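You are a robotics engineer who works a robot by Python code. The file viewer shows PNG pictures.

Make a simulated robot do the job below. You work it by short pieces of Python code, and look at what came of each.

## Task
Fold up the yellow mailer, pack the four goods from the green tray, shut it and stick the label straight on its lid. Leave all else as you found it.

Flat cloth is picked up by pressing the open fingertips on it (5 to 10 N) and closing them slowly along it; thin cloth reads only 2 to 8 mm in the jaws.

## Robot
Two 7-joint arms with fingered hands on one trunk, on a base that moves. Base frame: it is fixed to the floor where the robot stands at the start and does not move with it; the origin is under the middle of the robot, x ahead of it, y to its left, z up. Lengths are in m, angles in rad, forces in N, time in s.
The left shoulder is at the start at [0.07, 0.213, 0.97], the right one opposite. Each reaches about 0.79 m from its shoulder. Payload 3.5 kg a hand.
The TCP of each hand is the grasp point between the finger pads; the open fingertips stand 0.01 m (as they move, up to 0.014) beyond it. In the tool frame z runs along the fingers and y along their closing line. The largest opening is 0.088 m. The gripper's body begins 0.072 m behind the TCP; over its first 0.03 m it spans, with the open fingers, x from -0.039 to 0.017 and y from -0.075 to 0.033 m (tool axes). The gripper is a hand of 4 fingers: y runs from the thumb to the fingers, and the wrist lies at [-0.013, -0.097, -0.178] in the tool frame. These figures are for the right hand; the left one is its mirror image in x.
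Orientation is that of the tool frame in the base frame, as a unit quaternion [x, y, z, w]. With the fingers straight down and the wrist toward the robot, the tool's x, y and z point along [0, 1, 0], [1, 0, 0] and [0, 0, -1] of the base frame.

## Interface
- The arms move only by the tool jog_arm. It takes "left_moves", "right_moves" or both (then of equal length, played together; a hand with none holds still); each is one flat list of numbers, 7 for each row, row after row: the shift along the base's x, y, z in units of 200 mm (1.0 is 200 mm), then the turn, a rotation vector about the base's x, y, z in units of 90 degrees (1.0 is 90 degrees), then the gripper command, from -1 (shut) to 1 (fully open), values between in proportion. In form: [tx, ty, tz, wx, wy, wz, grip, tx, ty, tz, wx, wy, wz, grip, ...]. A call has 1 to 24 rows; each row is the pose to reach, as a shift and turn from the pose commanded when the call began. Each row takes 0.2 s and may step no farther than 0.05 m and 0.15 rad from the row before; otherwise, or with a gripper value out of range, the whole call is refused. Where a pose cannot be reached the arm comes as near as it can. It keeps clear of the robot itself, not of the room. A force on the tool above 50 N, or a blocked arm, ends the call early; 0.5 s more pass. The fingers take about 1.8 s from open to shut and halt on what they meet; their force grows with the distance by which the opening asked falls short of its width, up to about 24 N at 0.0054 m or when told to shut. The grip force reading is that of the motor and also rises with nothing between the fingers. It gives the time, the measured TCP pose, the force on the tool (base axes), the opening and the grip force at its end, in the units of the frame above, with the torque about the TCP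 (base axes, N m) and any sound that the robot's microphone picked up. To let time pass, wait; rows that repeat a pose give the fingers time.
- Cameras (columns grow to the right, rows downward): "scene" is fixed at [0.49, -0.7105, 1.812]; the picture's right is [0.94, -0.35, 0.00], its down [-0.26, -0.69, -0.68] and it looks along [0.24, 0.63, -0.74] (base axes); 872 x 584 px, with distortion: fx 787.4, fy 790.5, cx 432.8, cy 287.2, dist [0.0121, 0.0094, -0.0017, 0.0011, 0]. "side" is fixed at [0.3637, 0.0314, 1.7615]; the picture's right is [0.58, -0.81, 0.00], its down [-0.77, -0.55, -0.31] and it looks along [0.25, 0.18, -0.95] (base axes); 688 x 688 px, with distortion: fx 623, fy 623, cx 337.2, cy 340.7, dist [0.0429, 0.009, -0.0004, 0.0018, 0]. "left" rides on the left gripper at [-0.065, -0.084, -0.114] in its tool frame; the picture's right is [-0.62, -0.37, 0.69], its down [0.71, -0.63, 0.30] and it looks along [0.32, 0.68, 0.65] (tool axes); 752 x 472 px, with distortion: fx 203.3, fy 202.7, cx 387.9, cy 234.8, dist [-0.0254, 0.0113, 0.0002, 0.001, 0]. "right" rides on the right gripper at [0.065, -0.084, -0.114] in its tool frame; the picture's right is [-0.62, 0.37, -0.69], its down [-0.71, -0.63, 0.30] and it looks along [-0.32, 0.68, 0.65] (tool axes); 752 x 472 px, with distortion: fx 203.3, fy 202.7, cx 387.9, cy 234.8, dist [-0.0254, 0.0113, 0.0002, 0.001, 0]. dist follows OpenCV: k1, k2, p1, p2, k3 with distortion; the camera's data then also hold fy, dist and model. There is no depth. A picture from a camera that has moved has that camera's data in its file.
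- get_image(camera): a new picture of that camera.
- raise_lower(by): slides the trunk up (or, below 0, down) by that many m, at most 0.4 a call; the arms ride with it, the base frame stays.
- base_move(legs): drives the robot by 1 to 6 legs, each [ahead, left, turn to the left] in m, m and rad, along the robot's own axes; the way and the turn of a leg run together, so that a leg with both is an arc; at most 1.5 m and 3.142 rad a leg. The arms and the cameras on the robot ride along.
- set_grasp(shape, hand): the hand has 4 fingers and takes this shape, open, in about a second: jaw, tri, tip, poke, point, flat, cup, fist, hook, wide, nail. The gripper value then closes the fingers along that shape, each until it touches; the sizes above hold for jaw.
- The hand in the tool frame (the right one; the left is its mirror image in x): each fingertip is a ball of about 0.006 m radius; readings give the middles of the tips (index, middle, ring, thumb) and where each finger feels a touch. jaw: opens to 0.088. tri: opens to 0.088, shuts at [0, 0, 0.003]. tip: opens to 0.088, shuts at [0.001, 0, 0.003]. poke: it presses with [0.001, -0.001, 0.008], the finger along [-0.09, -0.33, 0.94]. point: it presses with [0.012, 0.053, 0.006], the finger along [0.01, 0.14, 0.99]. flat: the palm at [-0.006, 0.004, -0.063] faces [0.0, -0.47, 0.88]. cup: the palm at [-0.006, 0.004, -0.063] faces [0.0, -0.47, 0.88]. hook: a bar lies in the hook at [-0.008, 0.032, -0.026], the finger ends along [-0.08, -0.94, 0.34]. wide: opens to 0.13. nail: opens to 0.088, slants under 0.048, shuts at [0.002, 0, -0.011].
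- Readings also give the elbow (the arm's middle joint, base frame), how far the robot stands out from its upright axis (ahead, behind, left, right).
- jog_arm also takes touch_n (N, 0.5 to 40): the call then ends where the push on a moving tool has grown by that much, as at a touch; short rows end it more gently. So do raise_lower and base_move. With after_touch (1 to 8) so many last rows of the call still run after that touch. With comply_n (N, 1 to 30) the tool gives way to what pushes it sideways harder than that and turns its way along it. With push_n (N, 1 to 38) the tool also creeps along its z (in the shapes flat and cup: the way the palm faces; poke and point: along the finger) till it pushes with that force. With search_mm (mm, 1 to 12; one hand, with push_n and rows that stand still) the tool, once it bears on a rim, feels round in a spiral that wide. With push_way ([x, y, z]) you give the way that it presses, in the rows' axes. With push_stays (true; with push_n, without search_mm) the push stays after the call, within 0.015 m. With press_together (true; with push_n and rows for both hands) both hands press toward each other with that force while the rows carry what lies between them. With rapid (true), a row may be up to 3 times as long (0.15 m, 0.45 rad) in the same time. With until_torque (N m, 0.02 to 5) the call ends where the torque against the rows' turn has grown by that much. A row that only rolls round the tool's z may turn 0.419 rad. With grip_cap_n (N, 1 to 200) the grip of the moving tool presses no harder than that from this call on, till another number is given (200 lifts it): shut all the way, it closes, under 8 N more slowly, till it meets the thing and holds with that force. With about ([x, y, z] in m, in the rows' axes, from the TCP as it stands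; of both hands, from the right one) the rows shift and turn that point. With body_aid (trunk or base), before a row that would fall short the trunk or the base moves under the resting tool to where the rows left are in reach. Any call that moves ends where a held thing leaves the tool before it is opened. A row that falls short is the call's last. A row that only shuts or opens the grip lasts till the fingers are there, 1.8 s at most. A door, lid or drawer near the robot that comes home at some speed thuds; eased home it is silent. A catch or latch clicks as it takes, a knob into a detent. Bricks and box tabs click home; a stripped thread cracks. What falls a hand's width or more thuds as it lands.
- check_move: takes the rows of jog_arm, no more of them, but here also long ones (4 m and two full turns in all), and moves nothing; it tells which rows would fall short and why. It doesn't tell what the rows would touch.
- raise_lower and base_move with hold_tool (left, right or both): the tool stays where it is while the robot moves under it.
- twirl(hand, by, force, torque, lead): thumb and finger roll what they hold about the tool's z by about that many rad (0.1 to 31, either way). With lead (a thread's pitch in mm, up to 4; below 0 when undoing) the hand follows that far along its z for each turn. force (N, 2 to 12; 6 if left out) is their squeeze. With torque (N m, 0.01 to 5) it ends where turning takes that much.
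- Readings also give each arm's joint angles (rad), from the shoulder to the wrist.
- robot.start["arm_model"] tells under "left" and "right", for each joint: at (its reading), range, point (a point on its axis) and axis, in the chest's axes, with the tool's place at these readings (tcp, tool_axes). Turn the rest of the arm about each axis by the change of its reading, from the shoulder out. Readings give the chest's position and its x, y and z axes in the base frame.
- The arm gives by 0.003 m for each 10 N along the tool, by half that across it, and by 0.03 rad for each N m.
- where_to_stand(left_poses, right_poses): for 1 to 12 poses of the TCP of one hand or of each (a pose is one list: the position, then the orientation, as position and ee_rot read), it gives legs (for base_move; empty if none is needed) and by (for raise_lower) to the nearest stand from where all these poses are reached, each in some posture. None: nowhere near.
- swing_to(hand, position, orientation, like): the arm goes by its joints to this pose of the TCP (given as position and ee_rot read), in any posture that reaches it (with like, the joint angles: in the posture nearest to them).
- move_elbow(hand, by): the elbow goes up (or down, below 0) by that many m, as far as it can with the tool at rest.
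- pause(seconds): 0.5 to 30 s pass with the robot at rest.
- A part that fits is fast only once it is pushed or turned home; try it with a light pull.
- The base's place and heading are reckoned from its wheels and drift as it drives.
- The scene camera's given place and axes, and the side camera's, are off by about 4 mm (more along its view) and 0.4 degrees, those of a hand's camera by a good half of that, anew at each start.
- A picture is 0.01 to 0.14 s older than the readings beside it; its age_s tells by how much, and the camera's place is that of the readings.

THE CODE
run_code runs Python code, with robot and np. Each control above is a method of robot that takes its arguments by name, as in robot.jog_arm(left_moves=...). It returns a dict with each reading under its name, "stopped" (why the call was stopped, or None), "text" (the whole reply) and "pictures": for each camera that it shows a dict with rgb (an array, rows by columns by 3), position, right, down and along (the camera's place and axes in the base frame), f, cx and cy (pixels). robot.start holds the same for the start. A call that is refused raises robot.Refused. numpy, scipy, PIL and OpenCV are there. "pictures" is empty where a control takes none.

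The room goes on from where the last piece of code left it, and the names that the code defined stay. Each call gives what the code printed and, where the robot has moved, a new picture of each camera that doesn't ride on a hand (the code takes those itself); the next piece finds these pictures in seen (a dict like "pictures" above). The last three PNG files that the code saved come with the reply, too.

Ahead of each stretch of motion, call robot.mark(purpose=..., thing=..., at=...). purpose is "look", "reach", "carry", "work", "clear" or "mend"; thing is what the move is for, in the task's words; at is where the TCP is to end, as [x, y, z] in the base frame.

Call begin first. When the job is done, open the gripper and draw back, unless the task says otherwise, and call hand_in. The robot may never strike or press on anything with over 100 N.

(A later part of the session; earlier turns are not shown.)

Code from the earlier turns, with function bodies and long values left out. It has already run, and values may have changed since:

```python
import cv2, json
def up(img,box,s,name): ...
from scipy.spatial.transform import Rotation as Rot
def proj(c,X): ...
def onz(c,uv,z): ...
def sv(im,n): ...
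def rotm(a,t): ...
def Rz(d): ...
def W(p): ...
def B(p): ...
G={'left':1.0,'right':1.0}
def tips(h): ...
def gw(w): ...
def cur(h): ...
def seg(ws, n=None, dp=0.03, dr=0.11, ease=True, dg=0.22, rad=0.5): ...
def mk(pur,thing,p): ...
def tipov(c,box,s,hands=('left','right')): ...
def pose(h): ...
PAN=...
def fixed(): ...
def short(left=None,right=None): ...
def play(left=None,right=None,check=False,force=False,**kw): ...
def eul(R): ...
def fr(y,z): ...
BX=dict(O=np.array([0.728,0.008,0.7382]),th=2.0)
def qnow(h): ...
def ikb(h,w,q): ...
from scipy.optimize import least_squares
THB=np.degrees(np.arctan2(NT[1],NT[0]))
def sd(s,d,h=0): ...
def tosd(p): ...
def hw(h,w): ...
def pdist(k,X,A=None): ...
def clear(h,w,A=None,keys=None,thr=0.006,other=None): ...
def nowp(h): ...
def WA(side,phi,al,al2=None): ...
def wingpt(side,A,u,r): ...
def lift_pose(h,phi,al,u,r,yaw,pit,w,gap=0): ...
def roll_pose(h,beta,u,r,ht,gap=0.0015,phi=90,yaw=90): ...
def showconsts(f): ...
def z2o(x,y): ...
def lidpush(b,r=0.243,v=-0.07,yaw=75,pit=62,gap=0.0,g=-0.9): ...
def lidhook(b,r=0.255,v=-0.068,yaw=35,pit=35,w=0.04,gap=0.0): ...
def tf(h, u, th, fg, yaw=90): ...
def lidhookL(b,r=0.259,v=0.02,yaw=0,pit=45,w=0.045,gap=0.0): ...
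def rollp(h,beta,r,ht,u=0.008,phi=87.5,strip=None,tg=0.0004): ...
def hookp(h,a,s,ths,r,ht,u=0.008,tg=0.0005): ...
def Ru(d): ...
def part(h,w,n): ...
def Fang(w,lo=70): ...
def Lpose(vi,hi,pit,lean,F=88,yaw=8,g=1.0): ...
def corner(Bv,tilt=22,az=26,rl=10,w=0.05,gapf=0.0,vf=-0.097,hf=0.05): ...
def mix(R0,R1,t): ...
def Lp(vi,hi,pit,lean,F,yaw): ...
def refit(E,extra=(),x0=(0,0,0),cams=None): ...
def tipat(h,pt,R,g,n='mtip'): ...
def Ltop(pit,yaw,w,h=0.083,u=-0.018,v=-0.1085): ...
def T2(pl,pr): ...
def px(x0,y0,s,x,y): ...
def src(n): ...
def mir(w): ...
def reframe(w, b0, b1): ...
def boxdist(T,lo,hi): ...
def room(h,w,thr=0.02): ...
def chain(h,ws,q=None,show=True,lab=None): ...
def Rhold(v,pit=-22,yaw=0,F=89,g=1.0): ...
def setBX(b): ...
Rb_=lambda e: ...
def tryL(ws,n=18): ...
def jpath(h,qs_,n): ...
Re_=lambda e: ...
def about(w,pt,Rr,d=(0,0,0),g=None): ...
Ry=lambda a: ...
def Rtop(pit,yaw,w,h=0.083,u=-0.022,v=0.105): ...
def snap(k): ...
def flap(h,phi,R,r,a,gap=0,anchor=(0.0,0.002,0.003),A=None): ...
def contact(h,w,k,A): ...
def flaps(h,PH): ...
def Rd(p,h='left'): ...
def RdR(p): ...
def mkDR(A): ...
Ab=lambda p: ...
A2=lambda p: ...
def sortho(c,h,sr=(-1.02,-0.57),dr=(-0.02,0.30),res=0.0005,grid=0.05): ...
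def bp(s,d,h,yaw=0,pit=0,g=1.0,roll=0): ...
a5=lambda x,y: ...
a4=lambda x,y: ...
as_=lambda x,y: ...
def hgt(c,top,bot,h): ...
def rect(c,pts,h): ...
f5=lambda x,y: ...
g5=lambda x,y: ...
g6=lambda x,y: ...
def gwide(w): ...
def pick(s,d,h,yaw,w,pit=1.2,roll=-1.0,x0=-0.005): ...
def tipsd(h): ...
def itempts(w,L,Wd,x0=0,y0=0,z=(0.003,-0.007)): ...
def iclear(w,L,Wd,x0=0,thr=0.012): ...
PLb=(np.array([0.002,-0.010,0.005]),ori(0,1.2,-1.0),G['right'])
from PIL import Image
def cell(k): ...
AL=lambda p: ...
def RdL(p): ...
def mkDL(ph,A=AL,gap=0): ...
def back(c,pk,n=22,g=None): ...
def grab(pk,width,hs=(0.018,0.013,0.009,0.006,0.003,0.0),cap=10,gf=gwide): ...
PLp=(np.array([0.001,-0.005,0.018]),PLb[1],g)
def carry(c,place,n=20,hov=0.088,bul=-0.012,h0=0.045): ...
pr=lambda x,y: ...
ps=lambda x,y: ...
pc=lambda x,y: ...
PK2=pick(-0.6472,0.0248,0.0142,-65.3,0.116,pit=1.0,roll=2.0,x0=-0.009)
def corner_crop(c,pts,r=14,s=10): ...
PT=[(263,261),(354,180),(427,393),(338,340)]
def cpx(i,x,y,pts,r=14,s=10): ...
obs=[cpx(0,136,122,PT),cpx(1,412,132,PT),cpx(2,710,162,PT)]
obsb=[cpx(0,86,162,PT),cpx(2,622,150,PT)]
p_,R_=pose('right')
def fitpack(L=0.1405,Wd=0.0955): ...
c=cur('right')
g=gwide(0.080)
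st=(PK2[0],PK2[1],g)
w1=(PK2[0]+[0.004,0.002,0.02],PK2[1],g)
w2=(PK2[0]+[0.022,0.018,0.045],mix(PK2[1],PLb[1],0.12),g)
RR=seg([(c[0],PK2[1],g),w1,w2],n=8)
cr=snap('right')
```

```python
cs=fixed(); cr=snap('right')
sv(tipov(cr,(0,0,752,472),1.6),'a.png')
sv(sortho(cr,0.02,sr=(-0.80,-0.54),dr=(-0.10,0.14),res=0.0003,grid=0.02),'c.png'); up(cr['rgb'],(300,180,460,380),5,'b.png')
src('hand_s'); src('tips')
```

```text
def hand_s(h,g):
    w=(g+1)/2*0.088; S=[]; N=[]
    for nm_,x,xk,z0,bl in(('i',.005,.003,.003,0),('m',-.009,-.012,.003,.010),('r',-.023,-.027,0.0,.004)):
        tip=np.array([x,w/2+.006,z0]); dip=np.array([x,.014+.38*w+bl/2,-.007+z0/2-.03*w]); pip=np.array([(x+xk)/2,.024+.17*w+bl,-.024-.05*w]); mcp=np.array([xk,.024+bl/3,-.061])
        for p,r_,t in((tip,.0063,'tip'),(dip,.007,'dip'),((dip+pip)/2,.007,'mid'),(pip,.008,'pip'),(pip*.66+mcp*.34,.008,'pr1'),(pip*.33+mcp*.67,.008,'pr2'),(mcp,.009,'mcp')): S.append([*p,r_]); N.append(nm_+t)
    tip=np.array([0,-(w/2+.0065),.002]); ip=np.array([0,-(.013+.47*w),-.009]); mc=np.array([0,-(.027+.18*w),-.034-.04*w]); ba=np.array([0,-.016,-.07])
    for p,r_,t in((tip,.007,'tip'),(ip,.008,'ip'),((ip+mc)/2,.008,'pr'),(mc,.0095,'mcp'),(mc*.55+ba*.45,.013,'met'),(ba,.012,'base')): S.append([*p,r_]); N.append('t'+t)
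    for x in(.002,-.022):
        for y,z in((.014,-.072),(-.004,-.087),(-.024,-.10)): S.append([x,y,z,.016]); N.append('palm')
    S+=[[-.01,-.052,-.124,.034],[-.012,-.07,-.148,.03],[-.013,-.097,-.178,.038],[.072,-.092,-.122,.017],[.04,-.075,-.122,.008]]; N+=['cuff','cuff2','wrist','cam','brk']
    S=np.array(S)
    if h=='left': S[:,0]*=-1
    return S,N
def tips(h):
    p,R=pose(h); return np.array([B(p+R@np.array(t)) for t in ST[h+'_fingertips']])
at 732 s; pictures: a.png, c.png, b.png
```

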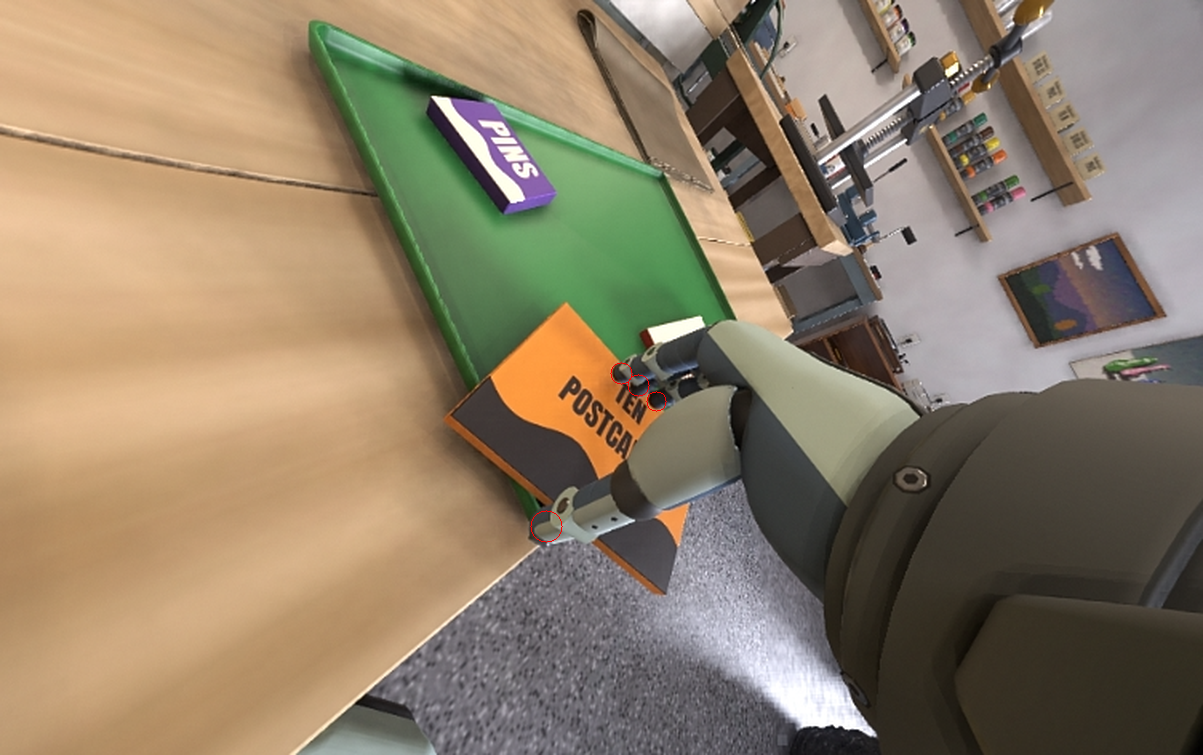

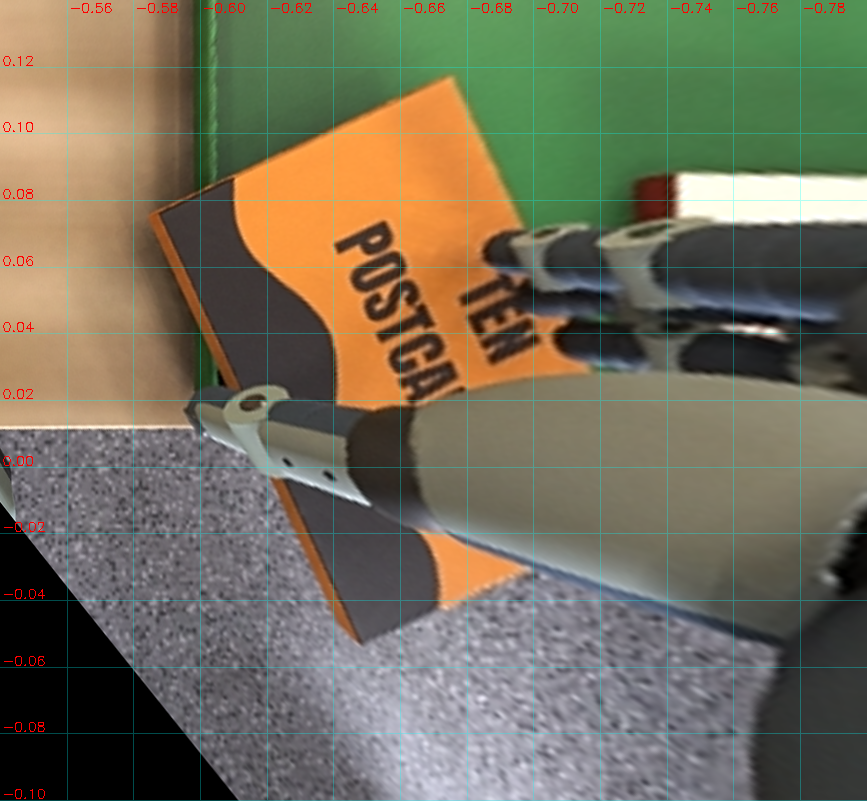

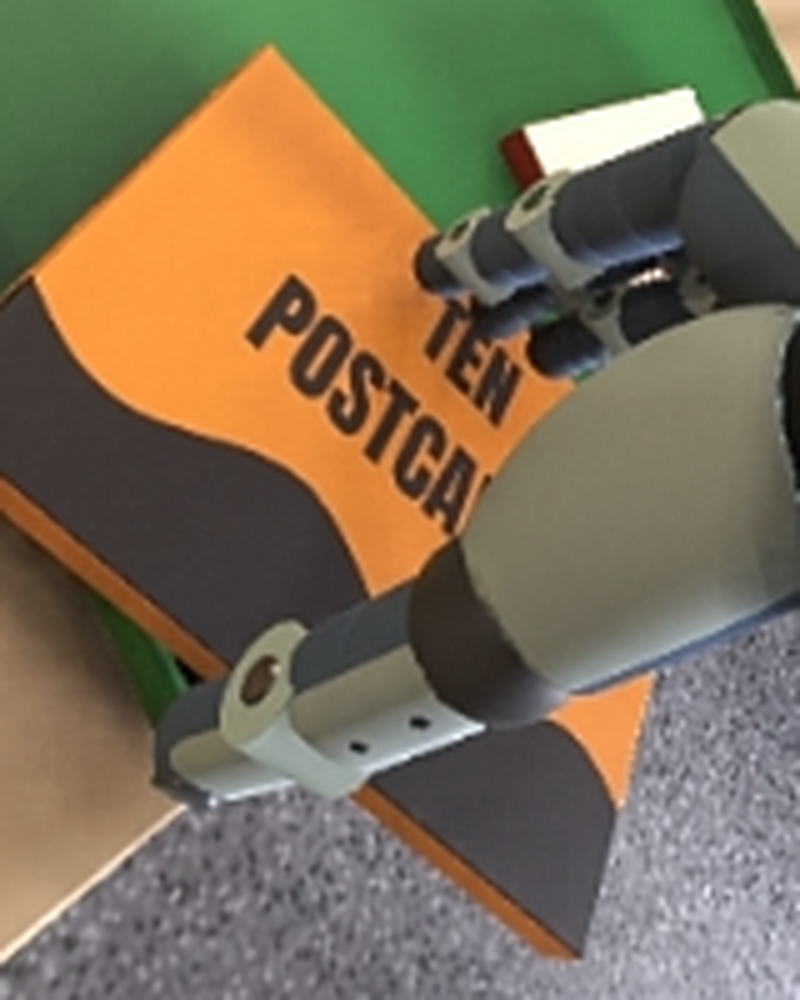

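```python
for n in ['fork','fk2','fr','ikb','chain','jpath','fkb','qnow','bp','mix','eul']: src(n); print()
am=robot.start['arm_model']['right']; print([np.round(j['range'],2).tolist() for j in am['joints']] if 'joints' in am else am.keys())
h=0.020
Pq=[np.array(tosd(onz(cr,px(300,180,5,*q),0.7382+h)))[:2] for q in((582,957),(270,44))]+[np.array(tosd(onz(cr,(449/1.6-.5,418/1.6-.5),0.7382+h)))[:2]]
print(np.round(Pq,4), np.linalg.norm(Pq[0]-Pq[2]), np.linalg.norm(Pq[1]-Pq[2]),np.degrees(np.arctan2(*(Pq[2]-Pq[0]))))
```

```text
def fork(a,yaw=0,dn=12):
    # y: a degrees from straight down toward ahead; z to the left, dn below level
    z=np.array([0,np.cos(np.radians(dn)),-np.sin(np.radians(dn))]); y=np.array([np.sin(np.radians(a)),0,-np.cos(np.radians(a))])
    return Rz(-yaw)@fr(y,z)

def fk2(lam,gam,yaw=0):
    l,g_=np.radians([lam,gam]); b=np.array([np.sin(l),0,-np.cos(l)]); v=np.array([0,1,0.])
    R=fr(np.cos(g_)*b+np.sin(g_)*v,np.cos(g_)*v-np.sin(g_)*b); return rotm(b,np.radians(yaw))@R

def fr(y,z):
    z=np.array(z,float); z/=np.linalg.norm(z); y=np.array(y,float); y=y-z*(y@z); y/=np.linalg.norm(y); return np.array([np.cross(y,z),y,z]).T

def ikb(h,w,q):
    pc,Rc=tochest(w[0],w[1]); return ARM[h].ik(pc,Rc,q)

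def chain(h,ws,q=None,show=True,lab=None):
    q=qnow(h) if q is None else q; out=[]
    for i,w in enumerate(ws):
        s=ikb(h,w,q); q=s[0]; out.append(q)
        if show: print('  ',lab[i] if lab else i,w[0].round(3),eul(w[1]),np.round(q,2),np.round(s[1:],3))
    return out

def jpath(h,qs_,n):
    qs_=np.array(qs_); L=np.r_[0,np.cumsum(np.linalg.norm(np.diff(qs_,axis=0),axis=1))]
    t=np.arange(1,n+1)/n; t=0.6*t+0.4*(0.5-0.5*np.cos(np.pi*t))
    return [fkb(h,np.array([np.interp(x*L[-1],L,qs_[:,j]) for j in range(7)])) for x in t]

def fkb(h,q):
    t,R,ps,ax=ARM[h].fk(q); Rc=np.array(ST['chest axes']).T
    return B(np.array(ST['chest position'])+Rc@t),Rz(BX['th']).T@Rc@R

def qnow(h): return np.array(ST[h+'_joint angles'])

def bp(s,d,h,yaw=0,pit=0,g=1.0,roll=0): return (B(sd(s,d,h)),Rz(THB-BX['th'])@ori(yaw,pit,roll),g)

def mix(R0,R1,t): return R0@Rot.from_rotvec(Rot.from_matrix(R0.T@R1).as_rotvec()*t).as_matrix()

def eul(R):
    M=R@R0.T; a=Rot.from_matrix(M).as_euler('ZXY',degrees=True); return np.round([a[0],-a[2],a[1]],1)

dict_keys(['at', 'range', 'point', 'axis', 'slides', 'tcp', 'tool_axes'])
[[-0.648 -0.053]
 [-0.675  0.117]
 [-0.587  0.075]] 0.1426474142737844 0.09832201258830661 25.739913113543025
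at 732 s; pictures: none, as the robot has not moved
```

```python
PT=[(280,261),(354,189),(415,371),(430,318)]
sv(corner_crop(cr,PT),'a.png'); up(cs['side']['rgb'],(600,440,688,600),6,'b.png'); print(np.round(am['range'],2))
```

```text
[[-1.15  2.97]
 [-0.4   2.57]
 [-2.57  2.57]
 [ 0.03  2.51]
 [-1.47  1.47]
 [-2.01  2.01]
 [-3.    3.  ]]
at 732 s; pictures: a.png, b.png
```

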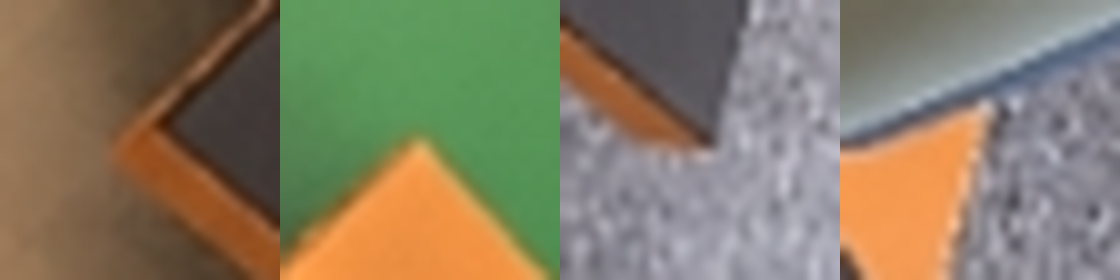

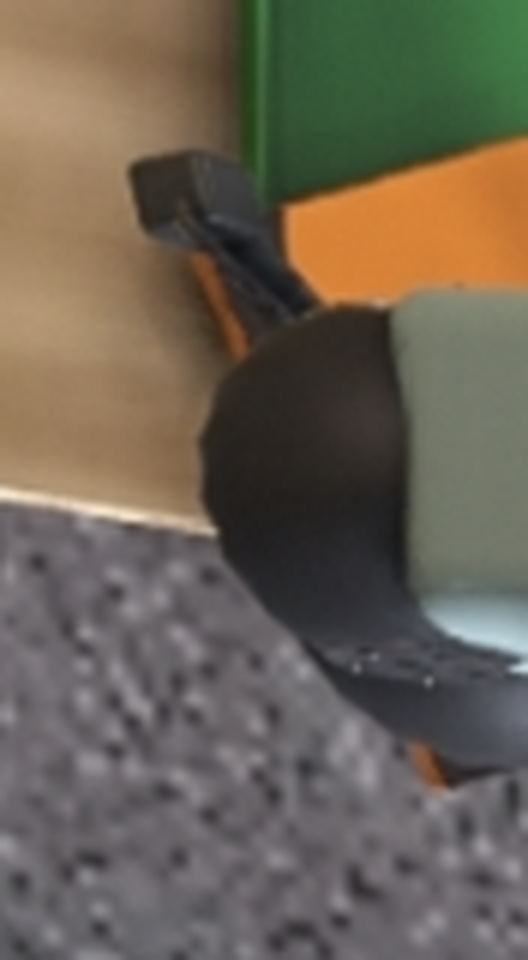

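```python
obs=[cpx(0,155,122,PT),cpx(1,419,138,PT),cpx(2,716,150,PT)]; obsb=[cpx(0,108,152,PT),cpx(2,636,146,PT)]
p_,R_=pose('right'); fitpack(); fitpack(0.142,0.097)
def pinchR(byaw,up=True,dn=0,roll=0):
    # z at bench yaw, dn below level; palm-up: y down
    a=np.radians(byaw+THB-BX['th']); z=np.array([np.cos(a)*np.cos(np.radians(dn)),np.sin(a)*np.cos(np.radians(dn)),-np.sin(np.radians(dn))])
    R=fr([0,0,-1 if up else 1],z); return rotm(z,np.radians(roll))@R
rng=np.random.default_rng(0); lo,hi=np.array(am['range']).T
def allik(h,w,n=25):
    out=[]
    for i in range(n):
        s=ikb(h,w,qnow(h) if i==0 else lo+(hi-lo)*rng.random(7))
        if s[1]<0.002 and s[2]<0.02 and not any(np.linalg.norm(s[0]-q)<1.0 for q in out): out.append(s[0])
    return out
print(qnow('right'))
for up_ in(True,False):
  for by in(25,0,-25,-50):
    w=(B(sd(-0.662,-0.035,0.016)),pinchR(by,up_),0)
    print(up_,by,[np.round(q,2).tolist() for q in allik('right',w,14)])
```

```text
[-0.017  0.014  0.015] [ 1.8 -1.6  0.3] 0.0086 0.28
[[-0.5862, 0.0761, 0.0235], [-0.6727, 0.1165, 0.0224], [-0.6456, -0.0512, 0.023], [-0.5861, 0.076, 0.0149], [-0.6455, -0.0513, 0.0144]]
[-0.017  0.015  0.016] [ 2.  -1.6  0.4] 0.0087 0.29
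[[-0.5868, 0.0763, 0.022], [-0.6746, 0.1173, 0.0205], [-0.6468, -0.0524, 0.0216], [-0.5866, 0.0762, 0.0133], [-0.6467, -0.0524, 0.0129]]
[2.009 0.284 0.367 2.192 1.089 0.419 1.3  ]
True 25 [[2.1, 1.47, -0.47, 2.12, -0.81, 0.07, 1.0], [1.42, 1.69, 0.4, 2.13, -0.54, 0.03, 0.92], [0.22, 1.61, 1.49, 2.13, -0.69, 0.05, 0.96], [2.16, 2.53, 0.52, 2.13, 0.59, 0.04, 0.6]]
True 0 [[2.15, 2.02, -0.28, 2.29, -0.66, 0.45, 0.73], [0.6, 1.36, 0.92, 2.26, -1.23, 0.53, 0.84], [1.4, 0.22, -0.12, 2.29, 0.77, 1.92, -2.39]]
True -25 [[1.46, 0.06, -0.3, 2.33, -0.75, 1.76, 2.9], [-0.41, 0.84, 2.24, 2.31, -1.42, 0.74, 0.23], [2.54, 2.46, -0.6, 2.32, -1.18, 0.71, 0.2]]
True -50 [[0.74, 1.04, 1.35, 2.27, 0.15, 1.9, 2.52], [1.44, -0.37, 0.12, 2.21, 1.39, 0.55, -0.99], [1.28, 0.77, 0.52, 2.26, -0.62, 1.92, 2.32]]
False 25 []
False 0 [[-0.34, 0.05, -2.38, 1.19, 1.33, -1.21, 2.51]]
False -25 [[-0.24, -0.32, -2.1, 1.32, 1.25, -1.1, 2.37]]
False -50 []
at 732 s; pictures: none, as the robot has not moved
```

```python
print('bench edge',[np.round(tosd(onz(cr,(x/1.6-.5,y/1.6-.5),0.7382)),4) for x,y in((400,650),(480,588),(530,550))])
Rb_=Rz(THB-BX['th'])
C0=B(sd(-0.6462,-0.0518,0.0178))            # near-left corner, mid thickness
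eL=Rb_@np.array([np.cos(np.radians(25.1)),np.sin(np.radians(25.1)),0]); eW=np.array([eL[1],-eL[0],0])
def packpts(n=(8,6)): return np.array([C0+eL*a+eW*b+[0,0,z] for a in np.linspace(0,0.141,n[0]) for b in np.linspace(0,0.096,n[1]) for z in(-0.004,0.004)])
def pinch(psi,a=0.021,b=0.032,g=-1): return (C0+eL*a+eW*b,pinchR(psi),g)
def inhand(pk): return (packpts()-pk[0])@pk[1]
def placed(pk,al,be,ya,uc,vfar,gap=0.0):
    # pack long axis along v (+ya), far end low by al, rolled by be (front side low >0)
    Rp=np.array([eL,-eW,[0,0,1]]).T; Rn=Rz(90+ya)@rotm([0,1,0],np.radians(al))@rotm([1,0,0],np.radians(-be))
    R=Rn@Rp.T@pk[1]; Q=inhand(pk)@R.T
    p=np.array([uc-Q[:,0].mean(),vfar-Q[:,1].max(),0.0145+gap-Q[:,2].min()]); return (p,R,gw(0.008))
def pclear(pk,w,thr=0.01):
    X=w[0]+inhand(pk)@w[1].T; return ['pack-%s %.0f'%(k,d*1000) for k in PAN if k[0]!='e' and k!='base' for d in [pdist(k,X).min()] if d<thr]
for psi in(10,0,-10):
    pk=pinch(psi); print('psi',psi,np.round(tosd(W(pk[0])),4),clear('right',(pk[0],pk[1],gw(0.03)),keys=['base'],thr=0.01),[np.round(tosd(W(pk[0]+pk[1]@np.array(t)))[:2],3).tolist() for t in([.005,.01,.009],[-.023,.01,.006])])
    for al,be,ya in((28,0,0),(33,0,0),(33,0,-8),(30,8,-5)):
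        w=placed(pk,al,be,ya,-0.004,0.068); print('  ',al,be,ya,w[0].round(3),clear('right',w,thr=0.014),pclear(pk,w),clear('right',(w[0],w[1],gw(0.025)),thr=0.006))
```

```text
bench edge [array([-0.548,  0.008,  0.   ]), array([-0.577,  0.007,  0.   ]), array([-0.602,  0.006,  0.   ])]
psi 10 [-0.666 -0.019  0.018] [] [[-0.67, -0.009], [-0.643, -0.017]]
   28 0 0 [-0.02  -0.04   0.074] ['F:rmcp 6', 'eFR:mmcp 2', 'oR:mmcp 2', 'tR:mmcp -3', 'iR:mmcp -3'] [] ['eFR:mmcp 2', 'oR:mmcp 2', 'tR:mmcp -3', 'iR:mmcp -3']
   33 0 0 [-0.02  -0.035  0.083] ['F:rpr2 14', 'tR:mmcp 12', 'iR:mmcp 12'] [] []
   33 0 -8 [-0.026 -0.038  0.083] ['F:rpr1 4', 'tR:mpr2 13', 'iR:mpr2 13'] [] ['F:rpr1 3']
   30 8 -5 [-0.024 -0.038  0.082] ['F:rmcp 5', 'eFR:mmcp 9', 'oR:mmcp 8', 'tR:mmcp 4', 'iR:mmcp 4'] [] ['F:rmcp 5', 'tR:mmcp 4', 'iR:mmcp 4']
psi 0 [-0.666 -0.019  0.018] [] [[-0.671, -0.01], [-0.643, -0.013]]
   28 0 0 [-0.02  -0.04   0.074] ['F:rmcp -3', 'eFR:mmcp 4', 'oR:imcp 4', 'tR:mmcp -0', 'iR:mmcp -0'] [] ['F:rmcp -3', 'eFR:mmcp 4', 'oR:imcp 4', 'tR:mmcp -0', 'iR:mmcp -0']
   33 0 0 [-0.02  -0.035  0.083] ['F:rpr2 6', 'tR:mmcp 12', 'iR:mmcp 12'] [] ['F:rpr2 6']
   33 0 -8 [-0.026 -0.038  0.083] ['F:rpr1 -1', 'tR:mmcp 14', 'iR:mmcp 14'] [] ['F:rpr1 -2']
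   30 8 -5 [-0.024 -0.038  0.082] ['F:rmcp -3', 'eFR:mmcp 9', 'oR:mmcp 9', 'tR:mmcp 4', 'iR:mmcp 4'] [] ['F:rmcp -3', 'tR:mmcp 4', 'iR:mmcp 4']
psi -10 [-0.666 -0.019  0.018] [] [[-0.673, -0.011], [-0.645, -0.009]]
   28 0 0 [-0.02  -0.04   0.074] ['F:rmcp -9', 'eFR:imcp 7', 'oR:palm 6', 'tR:imcp 2', 'iR:imcp 2'] [] ['F:rmcp -9', 'tR:imcp 2', 'iR:imcp 2']
   33 0 0 [-0.02  -0.035  0.083] ['F:rpr2 -0'] [] ['F:rpr2 -1']
   33 0 -8 [-0.026 -0.038  0.083] ['F:rpr1 -4'] [] ['F:rpr1 -5']
   30 8 -5 [-0.024 -0.038  0.082] ['F:rmcp -6', 'eFR:imcp 12', 'oR:imcp 12', 'tR:imcp 7', 'iR:imcp 7'] [] ['F:rmcp -6']
at 732 s; pictures: none, as the robot has not moved
```

```python
PKq=pinch(12,a=0.023,b=0.033,g=gwide(0.030)); print(np.round(tosd(W(PKq[0])),4))
for al,be,ya,uc in((32,0,0,0.0),(32,0,3,0.0),(31,-4,0,0.0)):
    w=placed(PKq,al,be,ya,uc,0.070); print('  ',al,be,ya,w[0].round(3),clear('right',w,thr=0.02),pclear(PKq,w,0.02))
def toj(w): return (w[0],w[1],gw((w[2]+1)/2*0.13))
c=cur('right'); c=(c[0],c[1],gwide(0.080)); pre=(PKq[0]-PKq[1][:,2]*0.045,PKq[1],gwide(0.034))
print(Rot.from_matrix(pre[1]@c[1].T).magnitude())
ws=[c,(B(sd(-0.655,0.01,0.062)),mix(c[1],pre[1],0.15),gwide(0.07)),(B(sd(-0.675,-0.065,0.062)),mix(c[1],pre[1],0.55),gwide(0.045)),(pre[0]+[-0.008,0,0.012],mix(c[1],pre[1],0.9),gwide(0.034)),pre]
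RR=seg(ws,n=24,dr=0.13)
PP=packpts((15,11))
for i,w in enumerate(RR):
    X,r_,N=hw('right',toj(w)); D=(np.linalg.norm(X[:,None]-PP[None],axis=2)-r_[:,None]).min()
    print(i,np.round(tosd(W(w[0])),3),round(D,3),clear('right',toj(w),thr=0.012),round(Rot.from_matrix(w[1]@(RR[i-1] if i else c)[1].T).magnitude(),3))
q_=chain('right',RR[::3]+[pre,PKq]); print(short(right=RR))
```

```text
[-0.666 -0.017  0.018]
   32 0 0 [-0.015 -0.032  0.08 ] ['F:rpr2 18', 'eFR:mmcp 15', 'oR:mmcp 14', 'tR:mmcp 10', 'iR:mmcp 10'] []
   32 0 3 [-0.013 -0.035  0.08 ] ['eFR:mmcp 13', 'oR:mmcp 11', 'tR:mmcp 8', 'iR:mmcp 8'] []
   31 -4 0 [-0.015 -0.034  0.082] ['F:rpr2 18', 'eFR:mmcp 17', 'oR:mmcp 15', 'tR:mmcp 12', 'iR:mmcp 12', 'dR:cam 19'] []
2.2247652581542345
0 [-0.642  0.036  0.041] 0.009 ['tray:mtip 11'] 0.051
1 [-0.645  0.031  0.046] 0.012 [] 0.061
2 [-0.648  0.024  0.051] 0.016 [] 0.07
3 [-0.652  0.017  0.057] 0.019 [] 0.079
4 [-0.655  0.009  0.061] 0.021 [] 0.087
5 [-0.657  0.001  0.062] 0.019 [] 0.094
6 [-0.66  -0.008  0.062] 0.016 [] 0.101
7 [-0.662 -0.017  0.062] 0.014 [] 0.107
8 [-0.665 -0.026  0.062] 0.013 [] 0.112
9 [-0.667 -0.036  0.062] 0.014 [] 0.115
10 [-0.67  -0.046  0.062] 0.018 [] 0.118
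11 [-0.672 -0.056  0.062] 0.023 [] 0.119
12 [-0.675 -0.064  0.061] 0.028 [] 0.119
13 [-0.675 -0.066  0.057] 0.027 [] 0.118
14 [-0.675 -0.066  0.052] 0.025 [] 0.115
15 [-0.675 -0.067  0.047] 0.024 [] 0.112
16 [-0.675 -0.067  0.043] 0.023 [] 0.107
17 [-0.675 -0.068  0.039] 0.023 [] 0.101
18 [-0.675 -0.068  0.035] 0.022 [] 0.094
19 [-0.675 -0.069  0.031] 0.022 [] 0.087
20 [-0.675 -0.067  0.028] 0.021 [] 0.079
21 [-0.675 -0.065  0.024] 0.019 [] 0.07
22 [-0.675 -0.063  0.021] 0.019 [] 0.061
23 [-0.676 -0.061  0.018] 0.018 [] 0.051
   0 [-0.019 -0.294  0.041] [-60.4  -0.4   3.6] [2.07 0.2  0.25 2.22 0.93 0.4  1.34] [0. 0.]
   1 [-0.037 -0.306  0.057] [-68.4  -7.1  10.3] [2.19 0.36 0.18 2.34 0.83 0.47 1.37] [0. 0.]
   2 [-0.06  -0.316  0.062] [-80.9 -18.   17.6] [2.32 0.62 0.05 2.44 0.68 0.59 1.31] [0. 0.]
   3 [-0.088 -0.327  0.062] [-97.8 -33.3  22.9] [ 2.42  0.65 -0.42  2.5   0.01  0.66  1.07] [0. 0.]
   4 [-0.115 -0.337  0.061] [-117.2  -50.9   23.4] [ 2.24  0.72 -0.82  2.51 -0.84  0.57  0.73] [0. 0.]
   5 [-0.118 -0.338  0.047] [-135.   -67.    18.8] [ 2.21  1.02 -0.83  2.43 -0.98  0.45  0.72] [0. 0.]
   6 [-0.119 -0.338  0.035] [-148.7  -79.    11.4] [ 2.16  1.27 -0.76  2.34 -1.03  0.34  0.78] [0. 0.]
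   7 [-0.116 -0.338  0.024] [-157.9  -86.8    3.9] [ 2.03  1.47 -0.56  2.25 -1.02  0.26  0.87] [0. 0.]
   8 [-0.112 -0.338  0.018] [-161.9  -90.     0. ] [ 1.89  1.61 -0.33  2.21 -0.93  0.21  0.91] [0. 0.]
   9 [-0.069 -0.324  0.018] [-161.9  -90.     0. ] [ 2.01  1.75 -0.15  2.2  -0.61  0.29  0.93] [0. 0.]
right hand would fall short: row 12 (row 12: joint 1, 4 at its end (1 is at the shoulder); short by 0.006 m and 0.052 rad; another posture of the arm reaches the last pose; with body_aid the robot looks for a place from which the rows are in reach)
at 732 s; pictures: scene, side
```

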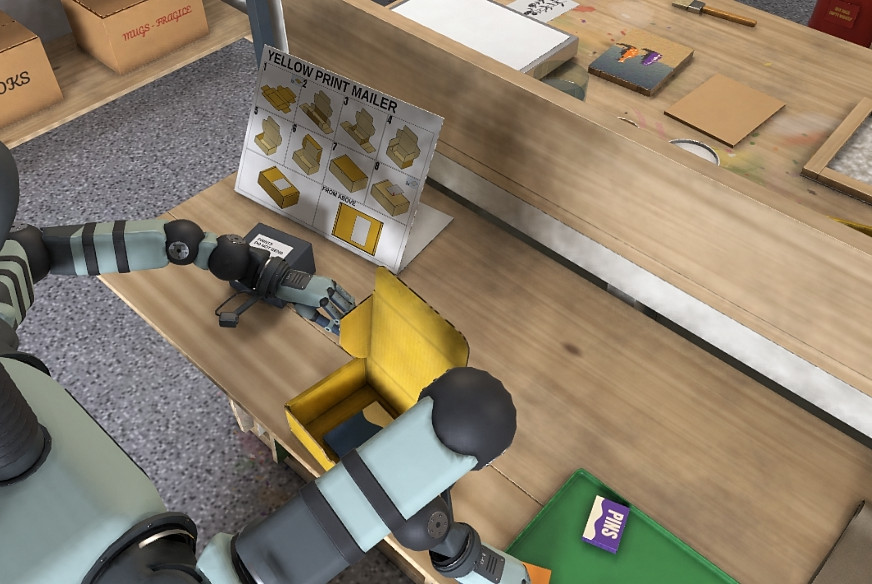

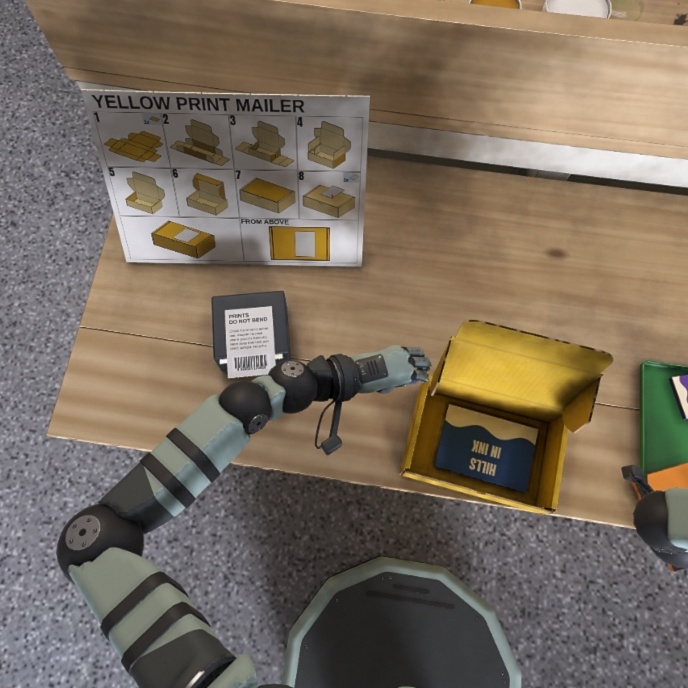

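```python
def report(RR,c):
    for i,w in enumerate(RR):
        X,r_,N=hw('right',toj(w)); D=(np.linalg.norm(X[:,None]-PP[None],axis=2)-r_[:,None]).min(); pv=(RR[i-1] if i else c)
        print(i,np.round(tosd(W(w[0])),3),round(D,3),clear('right',toj(w),thr=0.012),round(Rot.from_matrix(w[1]@pv[1].T).magnitude(),3),round(np.linalg.norm(w[0]-pv[0]),3))
q0=qnow('right'); qe=q_[-2]
JP=jpath('right',[q0,qe],12)
for w in JP: print(np.round(tosd(W(w[0])),3),eul(w[1]))
```

```text
[-0.642  0.021  0.019] [-63.7  -5.1   2.5]
[-0.639 -0.    -0.001] [-70.3 -12.8   2.9]
[-0.631 -0.022 -0.02 ] [-78.1 -21.8   3.1]
[-0.618 -0.039 -0.034] [-86.8 -31.5   3.1]
[-0.604 -0.05  -0.042] [-96.4 -41.7   2.9]
[-0.593 -0.054 -0.042] [-106.6  -51.7    2.4]
[-0.59  -0.052 -0.036] [-117.1  -61.1    1.8]
[-0.597 -0.048 -0.026] [-127.5  -69.4    1.2]
[-0.612 -0.045 -0.014] [-137.6  -76.5    0.7]
[-0.633 -0.047 -0.002] [-146.9  -82.2    0.3]
[-0.655 -0.052  0.009] [-155.1  -86.7    0.1]
[-0.676 -0.061  0.018] [-161.9  -90.    -0. ]
at 732 s; pictures: none, as the robot has not moved
```

```python
mr=lambda t:mix(c[1],pre[1],t)
ws=[c,(B(sd(-0.66,0.0,0.056)),mr(0.10),gwide(0.066)),(B(sd(-0.69,-0.068,0.048)),mr(0.30),gwide(0.042)),(B(sd(-0.705,-0.080,0.018)),mr(0.56),gwide(0.034)),(B(sd(-0.688,-0.070,0.016)),mr(0.85),gwide(0.034)),pre]
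RR=seg(ws,n=24,dr=0.13); report(RR,c); q_=chain('right',RR[2::3]+[PKq]); print(short(right=RR))
```

```text
0 [-0.644  0.032  0.042] 0.01 ['tray:mtip 12'] 0.051 0.011
1 [-0.65   0.02   0.047] 0.013 [] 0.061 0.013
2 [-0.656  0.008  0.052] 0.017 [] 0.07 0.015
3 [-0.662 -0.006  0.055] 0.018 [] 0.079 0.015
4 [-0.668 -0.019  0.054] 0.015 [] 0.087 0.015
5 [-0.675 -0.033  0.052] 0.014 [] 0.094 0.016
6 [-0.682 -0.049  0.05 ] 0.018 [] 0.101 0.017
7 [-0.688 -0.064  0.048] 0.029 [] 0.107 0.016
8 [-0.692 -0.07   0.043] 0.034 [] 0.112 0.009
9 [-0.695 -0.072  0.037] 0.033 [] 0.115 0.007
10 [-0.698 -0.075  0.031] 0.032 [] 0.118 0.007
11 [-0.702 -0.077  0.025] 0.033 [] 0.119 0.007
12 [-0.704 -0.079  0.019] 0.034 [] 0.119 0.006
13 [-0.702 -0.078  0.018] 0.033 [] 0.118 0.003
14 [-0.699 -0.077  0.017] 0.031 [] 0.115 0.004
15 [-0.696 -0.075  0.017] 0.029 [] 0.112 0.003
16 [-0.693 -0.073  0.017] 0.028 [] 0.107 0.003
17 [-0.691 -0.072  0.016] 0.027 [] 0.101 0.003
18 [-0.688 -0.07   0.016] 0.026 [] 0.094 0.003
19 [-0.685 -0.068  0.016] 0.024 [] 0.087 0.004
20 [-0.682 -0.066  0.017] 0.023 [] 0.079 0.004
21 [-0.68  -0.064  0.017] 0.022 [] 0.07 0.003
22 [-0.678 -0.062  0.018] 0.021 [] 0.061 0.003
23 [-0.676 -0.061  0.018] 0.018 [] 0.051 0.002
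   0 [-0.046 -0.311  0.052] [-65.3  -4.5   7.9] [2.15 0.33 0.19 2.35 0.87 0.5  1.38] [0. 0.]
   1 [-0.085 -0.334  0.052] [-76.2 -13.9  15.3] [ 2.27  0.59 -0.02  2.48  0.66  0.69  1.27] [0. 0.]
   2 [-0.119 -0.356  0.043] [-91.8 -27.8  21.5] [ 2.31  0.64 -0.59  2.5  -0.25  0.74  0.79] [0. 0.]
   3 [-0.125 -0.365  0.025] [-110.7  -45.    23.8] [ 2.13  0.79 -0.77  2.39 -0.79  0.59  0.66] [0. 0.]
   4 [-0.125 -0.363  0.017] [-129.5  -62.    20.8] [ 2.12  1.04 -0.77  2.31 -0.92  0.44  0.71] [0. 0.]
   5 [-0.121 -0.354  0.016] [-144.7  -75.5   14. ] [ 2.11  1.25 -0.72  2.26 -0.98  0.33  0.8 ] [0. 0.]
   6 [-0.116 -0.345  0.017] [-155.3  -84.6    6.3] [ 2.03  1.43 -0.58  2.22 -1.01  0.26  0.87] [0. 0.]
   7 [-0.112 -0.338  0.018] [-161.9  -90.     0. ] [ 1.89  1.61 -0.34  2.21 -0.93  0.21  0.91] [0. 0.]
   8 [-0.069 -0.324  0.018] [-161.9  -90.     0. ] [ 2.01  1.75 -0.15  2.2  -0.61  0.29  0.93] [0. 0.]
None
at 732 s; pictures: scene, side
```

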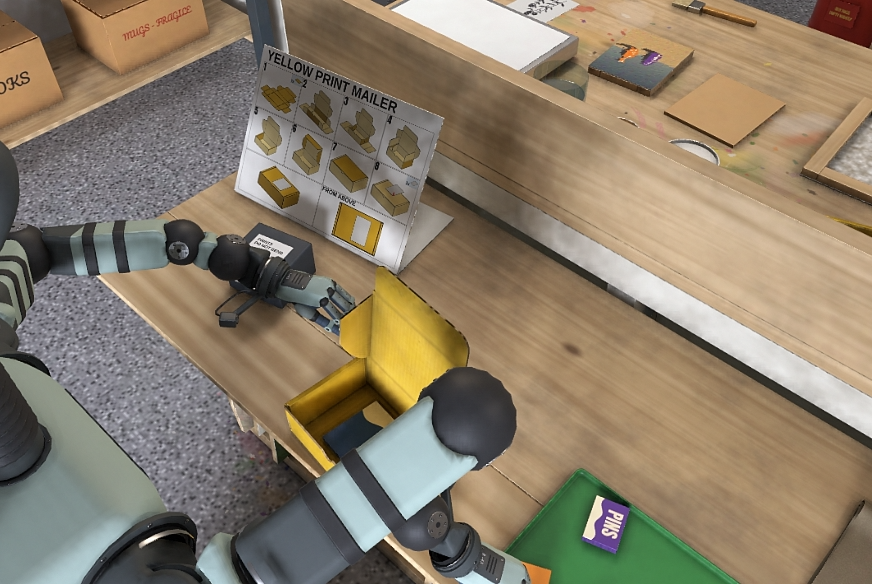

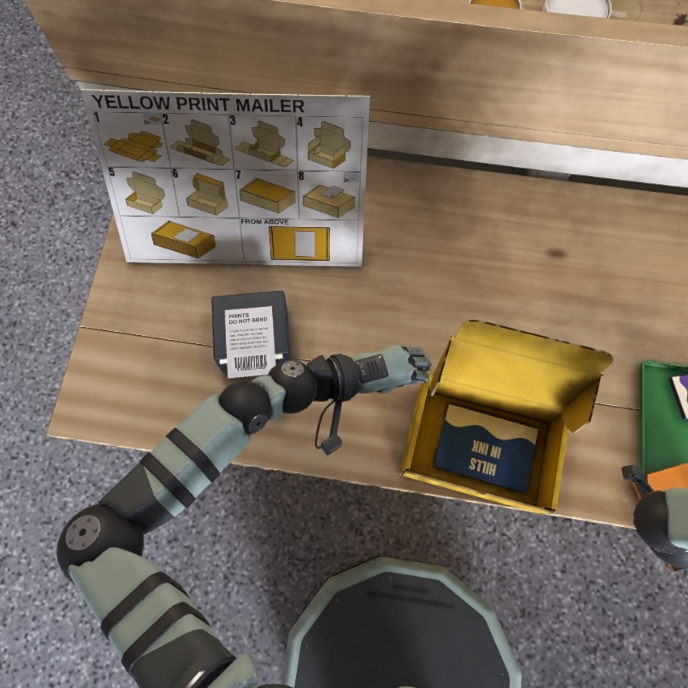

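```python
ws=[c,(B(sd(-0.662,0.002,0.060)),mr(0.08),gwide(0.066)),(B(sd(-0.700,-0.070,0.048)),mr(0.26),gwide(0.042)),(B(sd(-0.712,-0.080,0.014)),mr(0.54),gwide(0.034)),(B(sd(-0.690,-0.070,0.015)),mr(0.85),gwide(0.034)),pre]
RR=seg(ws,n=24,dr=0.13); report(RR[:10],c); print(short(right=RR))
PLq=placed(PKq,32,-2,0,0.0,0.070); gq=-1
def carry2(pk,PL):
    w1=(pk[0]+[0.004,0,0.03],pk[1],gq)
    wa=placed(pk,4,0,-35,0,0); wa=(np.array([-0.075,-0.29,0.105]),wa[1],gq)
    wb=placed(pk,8,0,-5,0,0); wb=(np.array([-0.062,-0.16,0.125]),wb[1],gq)
    wc=placed(pk,14,0,0,0,0); wc=(np.array([-0.048,-0.065,0.13]),wc[1],gq)
    wd=placed(pk,24,-1,0,0,0); wd=(np.array([PL[0][0],PL[0][1]-0.008,0.115]),wd[1],gq)
    return seg([(pk[0],pk[1],gq),w1,wa,wb,wc,wd,(PL[0]+[0,0,0.012],PL[1],gq)],n=24)
CC=carry2(PKq,PLq)
for i,w in enumerate(CC): print(i,w[0].round(3),clear('right',(w[0],w[1],gw(0.008)),thr=0.018,other=nowp('left')),pclear(PKq,w,0.018))
chain('right',CC[2::3],q=q_[-1]); print(short(right=RR[1::2]+[PKq]+CC[2::3]+[PLq]))
```

```text
0 [-0.645  0.032  0.043] 0.012 [] 0.042 0.012
1 [-0.651  0.021  0.049] 0.016 [] 0.05 0.014
2 [-0.658  0.008  0.056] 0.021 [] 0.058 0.016
3 [-0.666 -0.006  0.058] 0.022 [] 0.074 0.017
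4 [-0.675 -0.022  0.056] 0.018 [] 0.088 0.018
5 [-0.684 -0.039  0.053] 0.018 [] 0.096 0.02
6 [-0.694 -0.058  0.05 ] 0.027 [] 0.103 0.021
7 [-0.7   -0.07   0.046] 0.037 [] 0.109 0.014
8 [-0.703 -0.072  0.04 ] 0.036 [] 0.114 0.007
9 [-0.705 -0.074  0.033] 0.035 [] 0.117 0.007
None
0 [-0.068 -0.324  0.029] [] []
1 [-0.066 -0.323  0.04 ] [] []
2 [-0.066 -0.321  0.051] [] []
3 [-0.067 -0.317  0.06 ] [] []
4 [-0.069 -0.311  0.069] [] []
5 [-0.071 -0.305  0.079] [] []
6 [-0.072 -0.299  0.09 ] [] []
7 [-0.074 -0.291  0.101] [] []
8 [-0.074 -0.276  0.107] [] []
9 [-0.071 -0.253  0.111] [] []
10 [-0.069 -0.231  0.114] [] []
11 [-0.067 -0.208  0.118] [] []
12 [-0.065 -0.185  0.121] [] []
13 [-0.062 -0.163  0.124] [] []
14 [-0.059 -0.139  0.126] [] []
15 [-0.055 -0.116  0.127] [] []
16 [-0.052 -0.093  0.129] [] []
17 [-0.048 -0.073  0.129] [] ['pack-dR 16']
18 [-0.039 -0.059  0.126] [] []
19 [-0.027 -0.049  0.12 ] [] ['pack-F 17']
20 [-0.018 -0.042  0.114] [] []
21 [-0.015 -0.038  0.107] [] []
22 [-0.015 -0.035  0.1  ] [] []
23 [-0.015 -0.033  0.094] [] []
   0 [-0.066 -0.321  0.051] [-160.2  -89.7    0.1] [ 2.08  1.36 -0.47  2.29 -0.98  0.34  1.04] [0. 0.]
   1 [-0.071 -0.305  0.079] [-148.8  -87.9    0.7] [ 2.24  1.11 -0.72  2.35 -1.01  0.21  1.09] [0. 0.]
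   2 [-0.074 -0.276  0.107] [-134.7  -85.7    1.1] [ 2.31  0.87 -0.79  2.39 -1.    0.06  1.12] [0. 0.]
   3 [-0.067 -0.208  0.118] [-119.1  -83.7    1.7] [ 2.27  0.67 -0.6   2.4  -0.89  0.04  1.15] [0. 0.]
   4 [-0.059 -0.139  0.126] [-106.8  -80.9    2.1] [ 2.27  0.45 -0.37  2.39 -0.78  0.06  1.28] [0. 0.]
   5 [-0.048 -0.073  0.129] [-103.1  -76.8    3.1] [ 2.29  0.32 -0.07  2.37 -0.55  0.18  1.52] [0. 0.]
   6 [-0.018 -0.042  0.114] [-102.4  -66.4    4.4] [ 2.26  0.33  0.31  2.24 -0.04  0.14  1.79] [0. 0.]
   7 [-0.015 -0.033  0.094] [-102.2  -58.3    5.2] [2.12 0.39 0.62 2.18 0.39 0.13 1.86] [0. 0.]
None
at 732 s; pictures: scene, side
```

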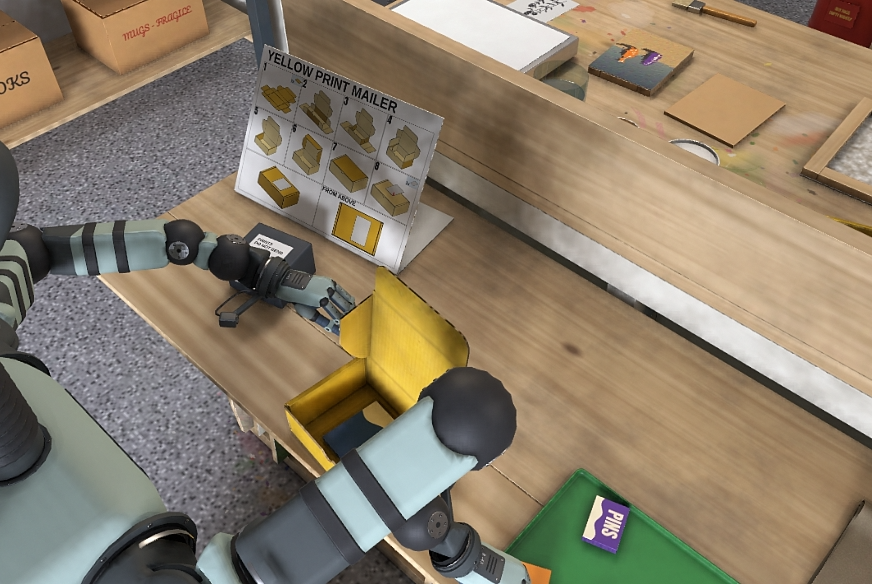

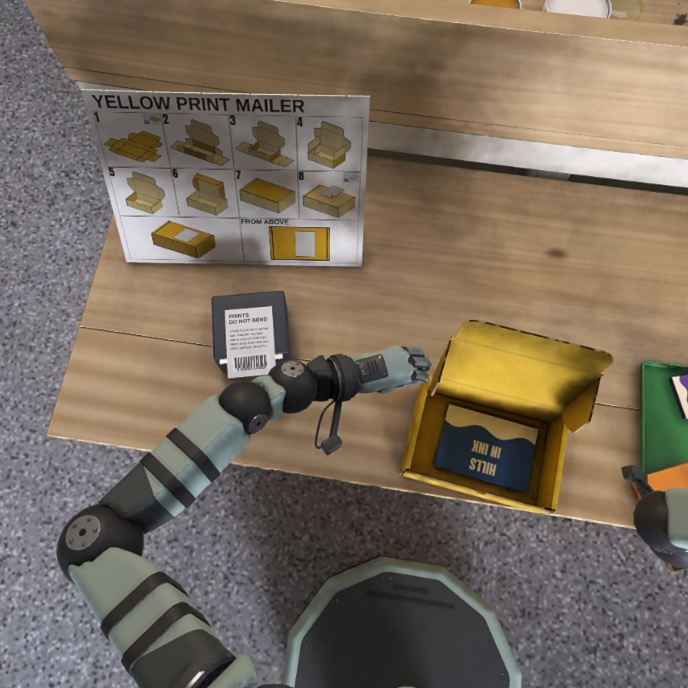

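```python
G['right']=gwide(0.080)
mk('mend','postcards (slipped onto the tray rim)',PKq[0])
r=play(right=RR)
cs=fixed(); cr=snap('right'); im=tipov(cr,(0,0,752,472),1.6)
def drawpts(im,c,X,s,box=(0,0),col=(0,255,255),closed=True):
    uv=(proj(c,np.array([W(x) for x in X]))-box[:2]+.5)*s
    for p in uv: cv2.circle(im,(int(p[0]),int(p[1])),3,col,1)
    return im
cn=[C0+eL*a+eW*b+[0,0,0.004] for a,b in((0,0),(0.141,0),(0.141,0.096),(0,0.096))]
sv(drawpts(im,cr,cn,1.6,np.zeros(2)),'a.png')
print([np.round(tosd(W(t)),4) for t in tips('right')])
```

```text
t 738.0 stopped: None
  l box [0.054 0.131 0.131] F [ 0.5 -0.5 -0.2] w 0.0023 gf 0.1 q [0.908, 0.988, 2.004, 1.766, 0.387, -0.307, -2.086]
  r box [-0.112 -0.338  0.017] F [ 0.2  0.2 -0.2] w 0.0336 gf 0.1 q [2.559, 1.593, -1.026, 2.21, -0.965, 0.223, 0.904]
[array([-0.68 , -0.056, -0.007]), array([-0.666, -0.061, -0.006]), array([-0.654, -0.067, -0.007]), array([-0.675, -0.058,  0.041])]
at 738 s; pictures: scene, side, a.png
```

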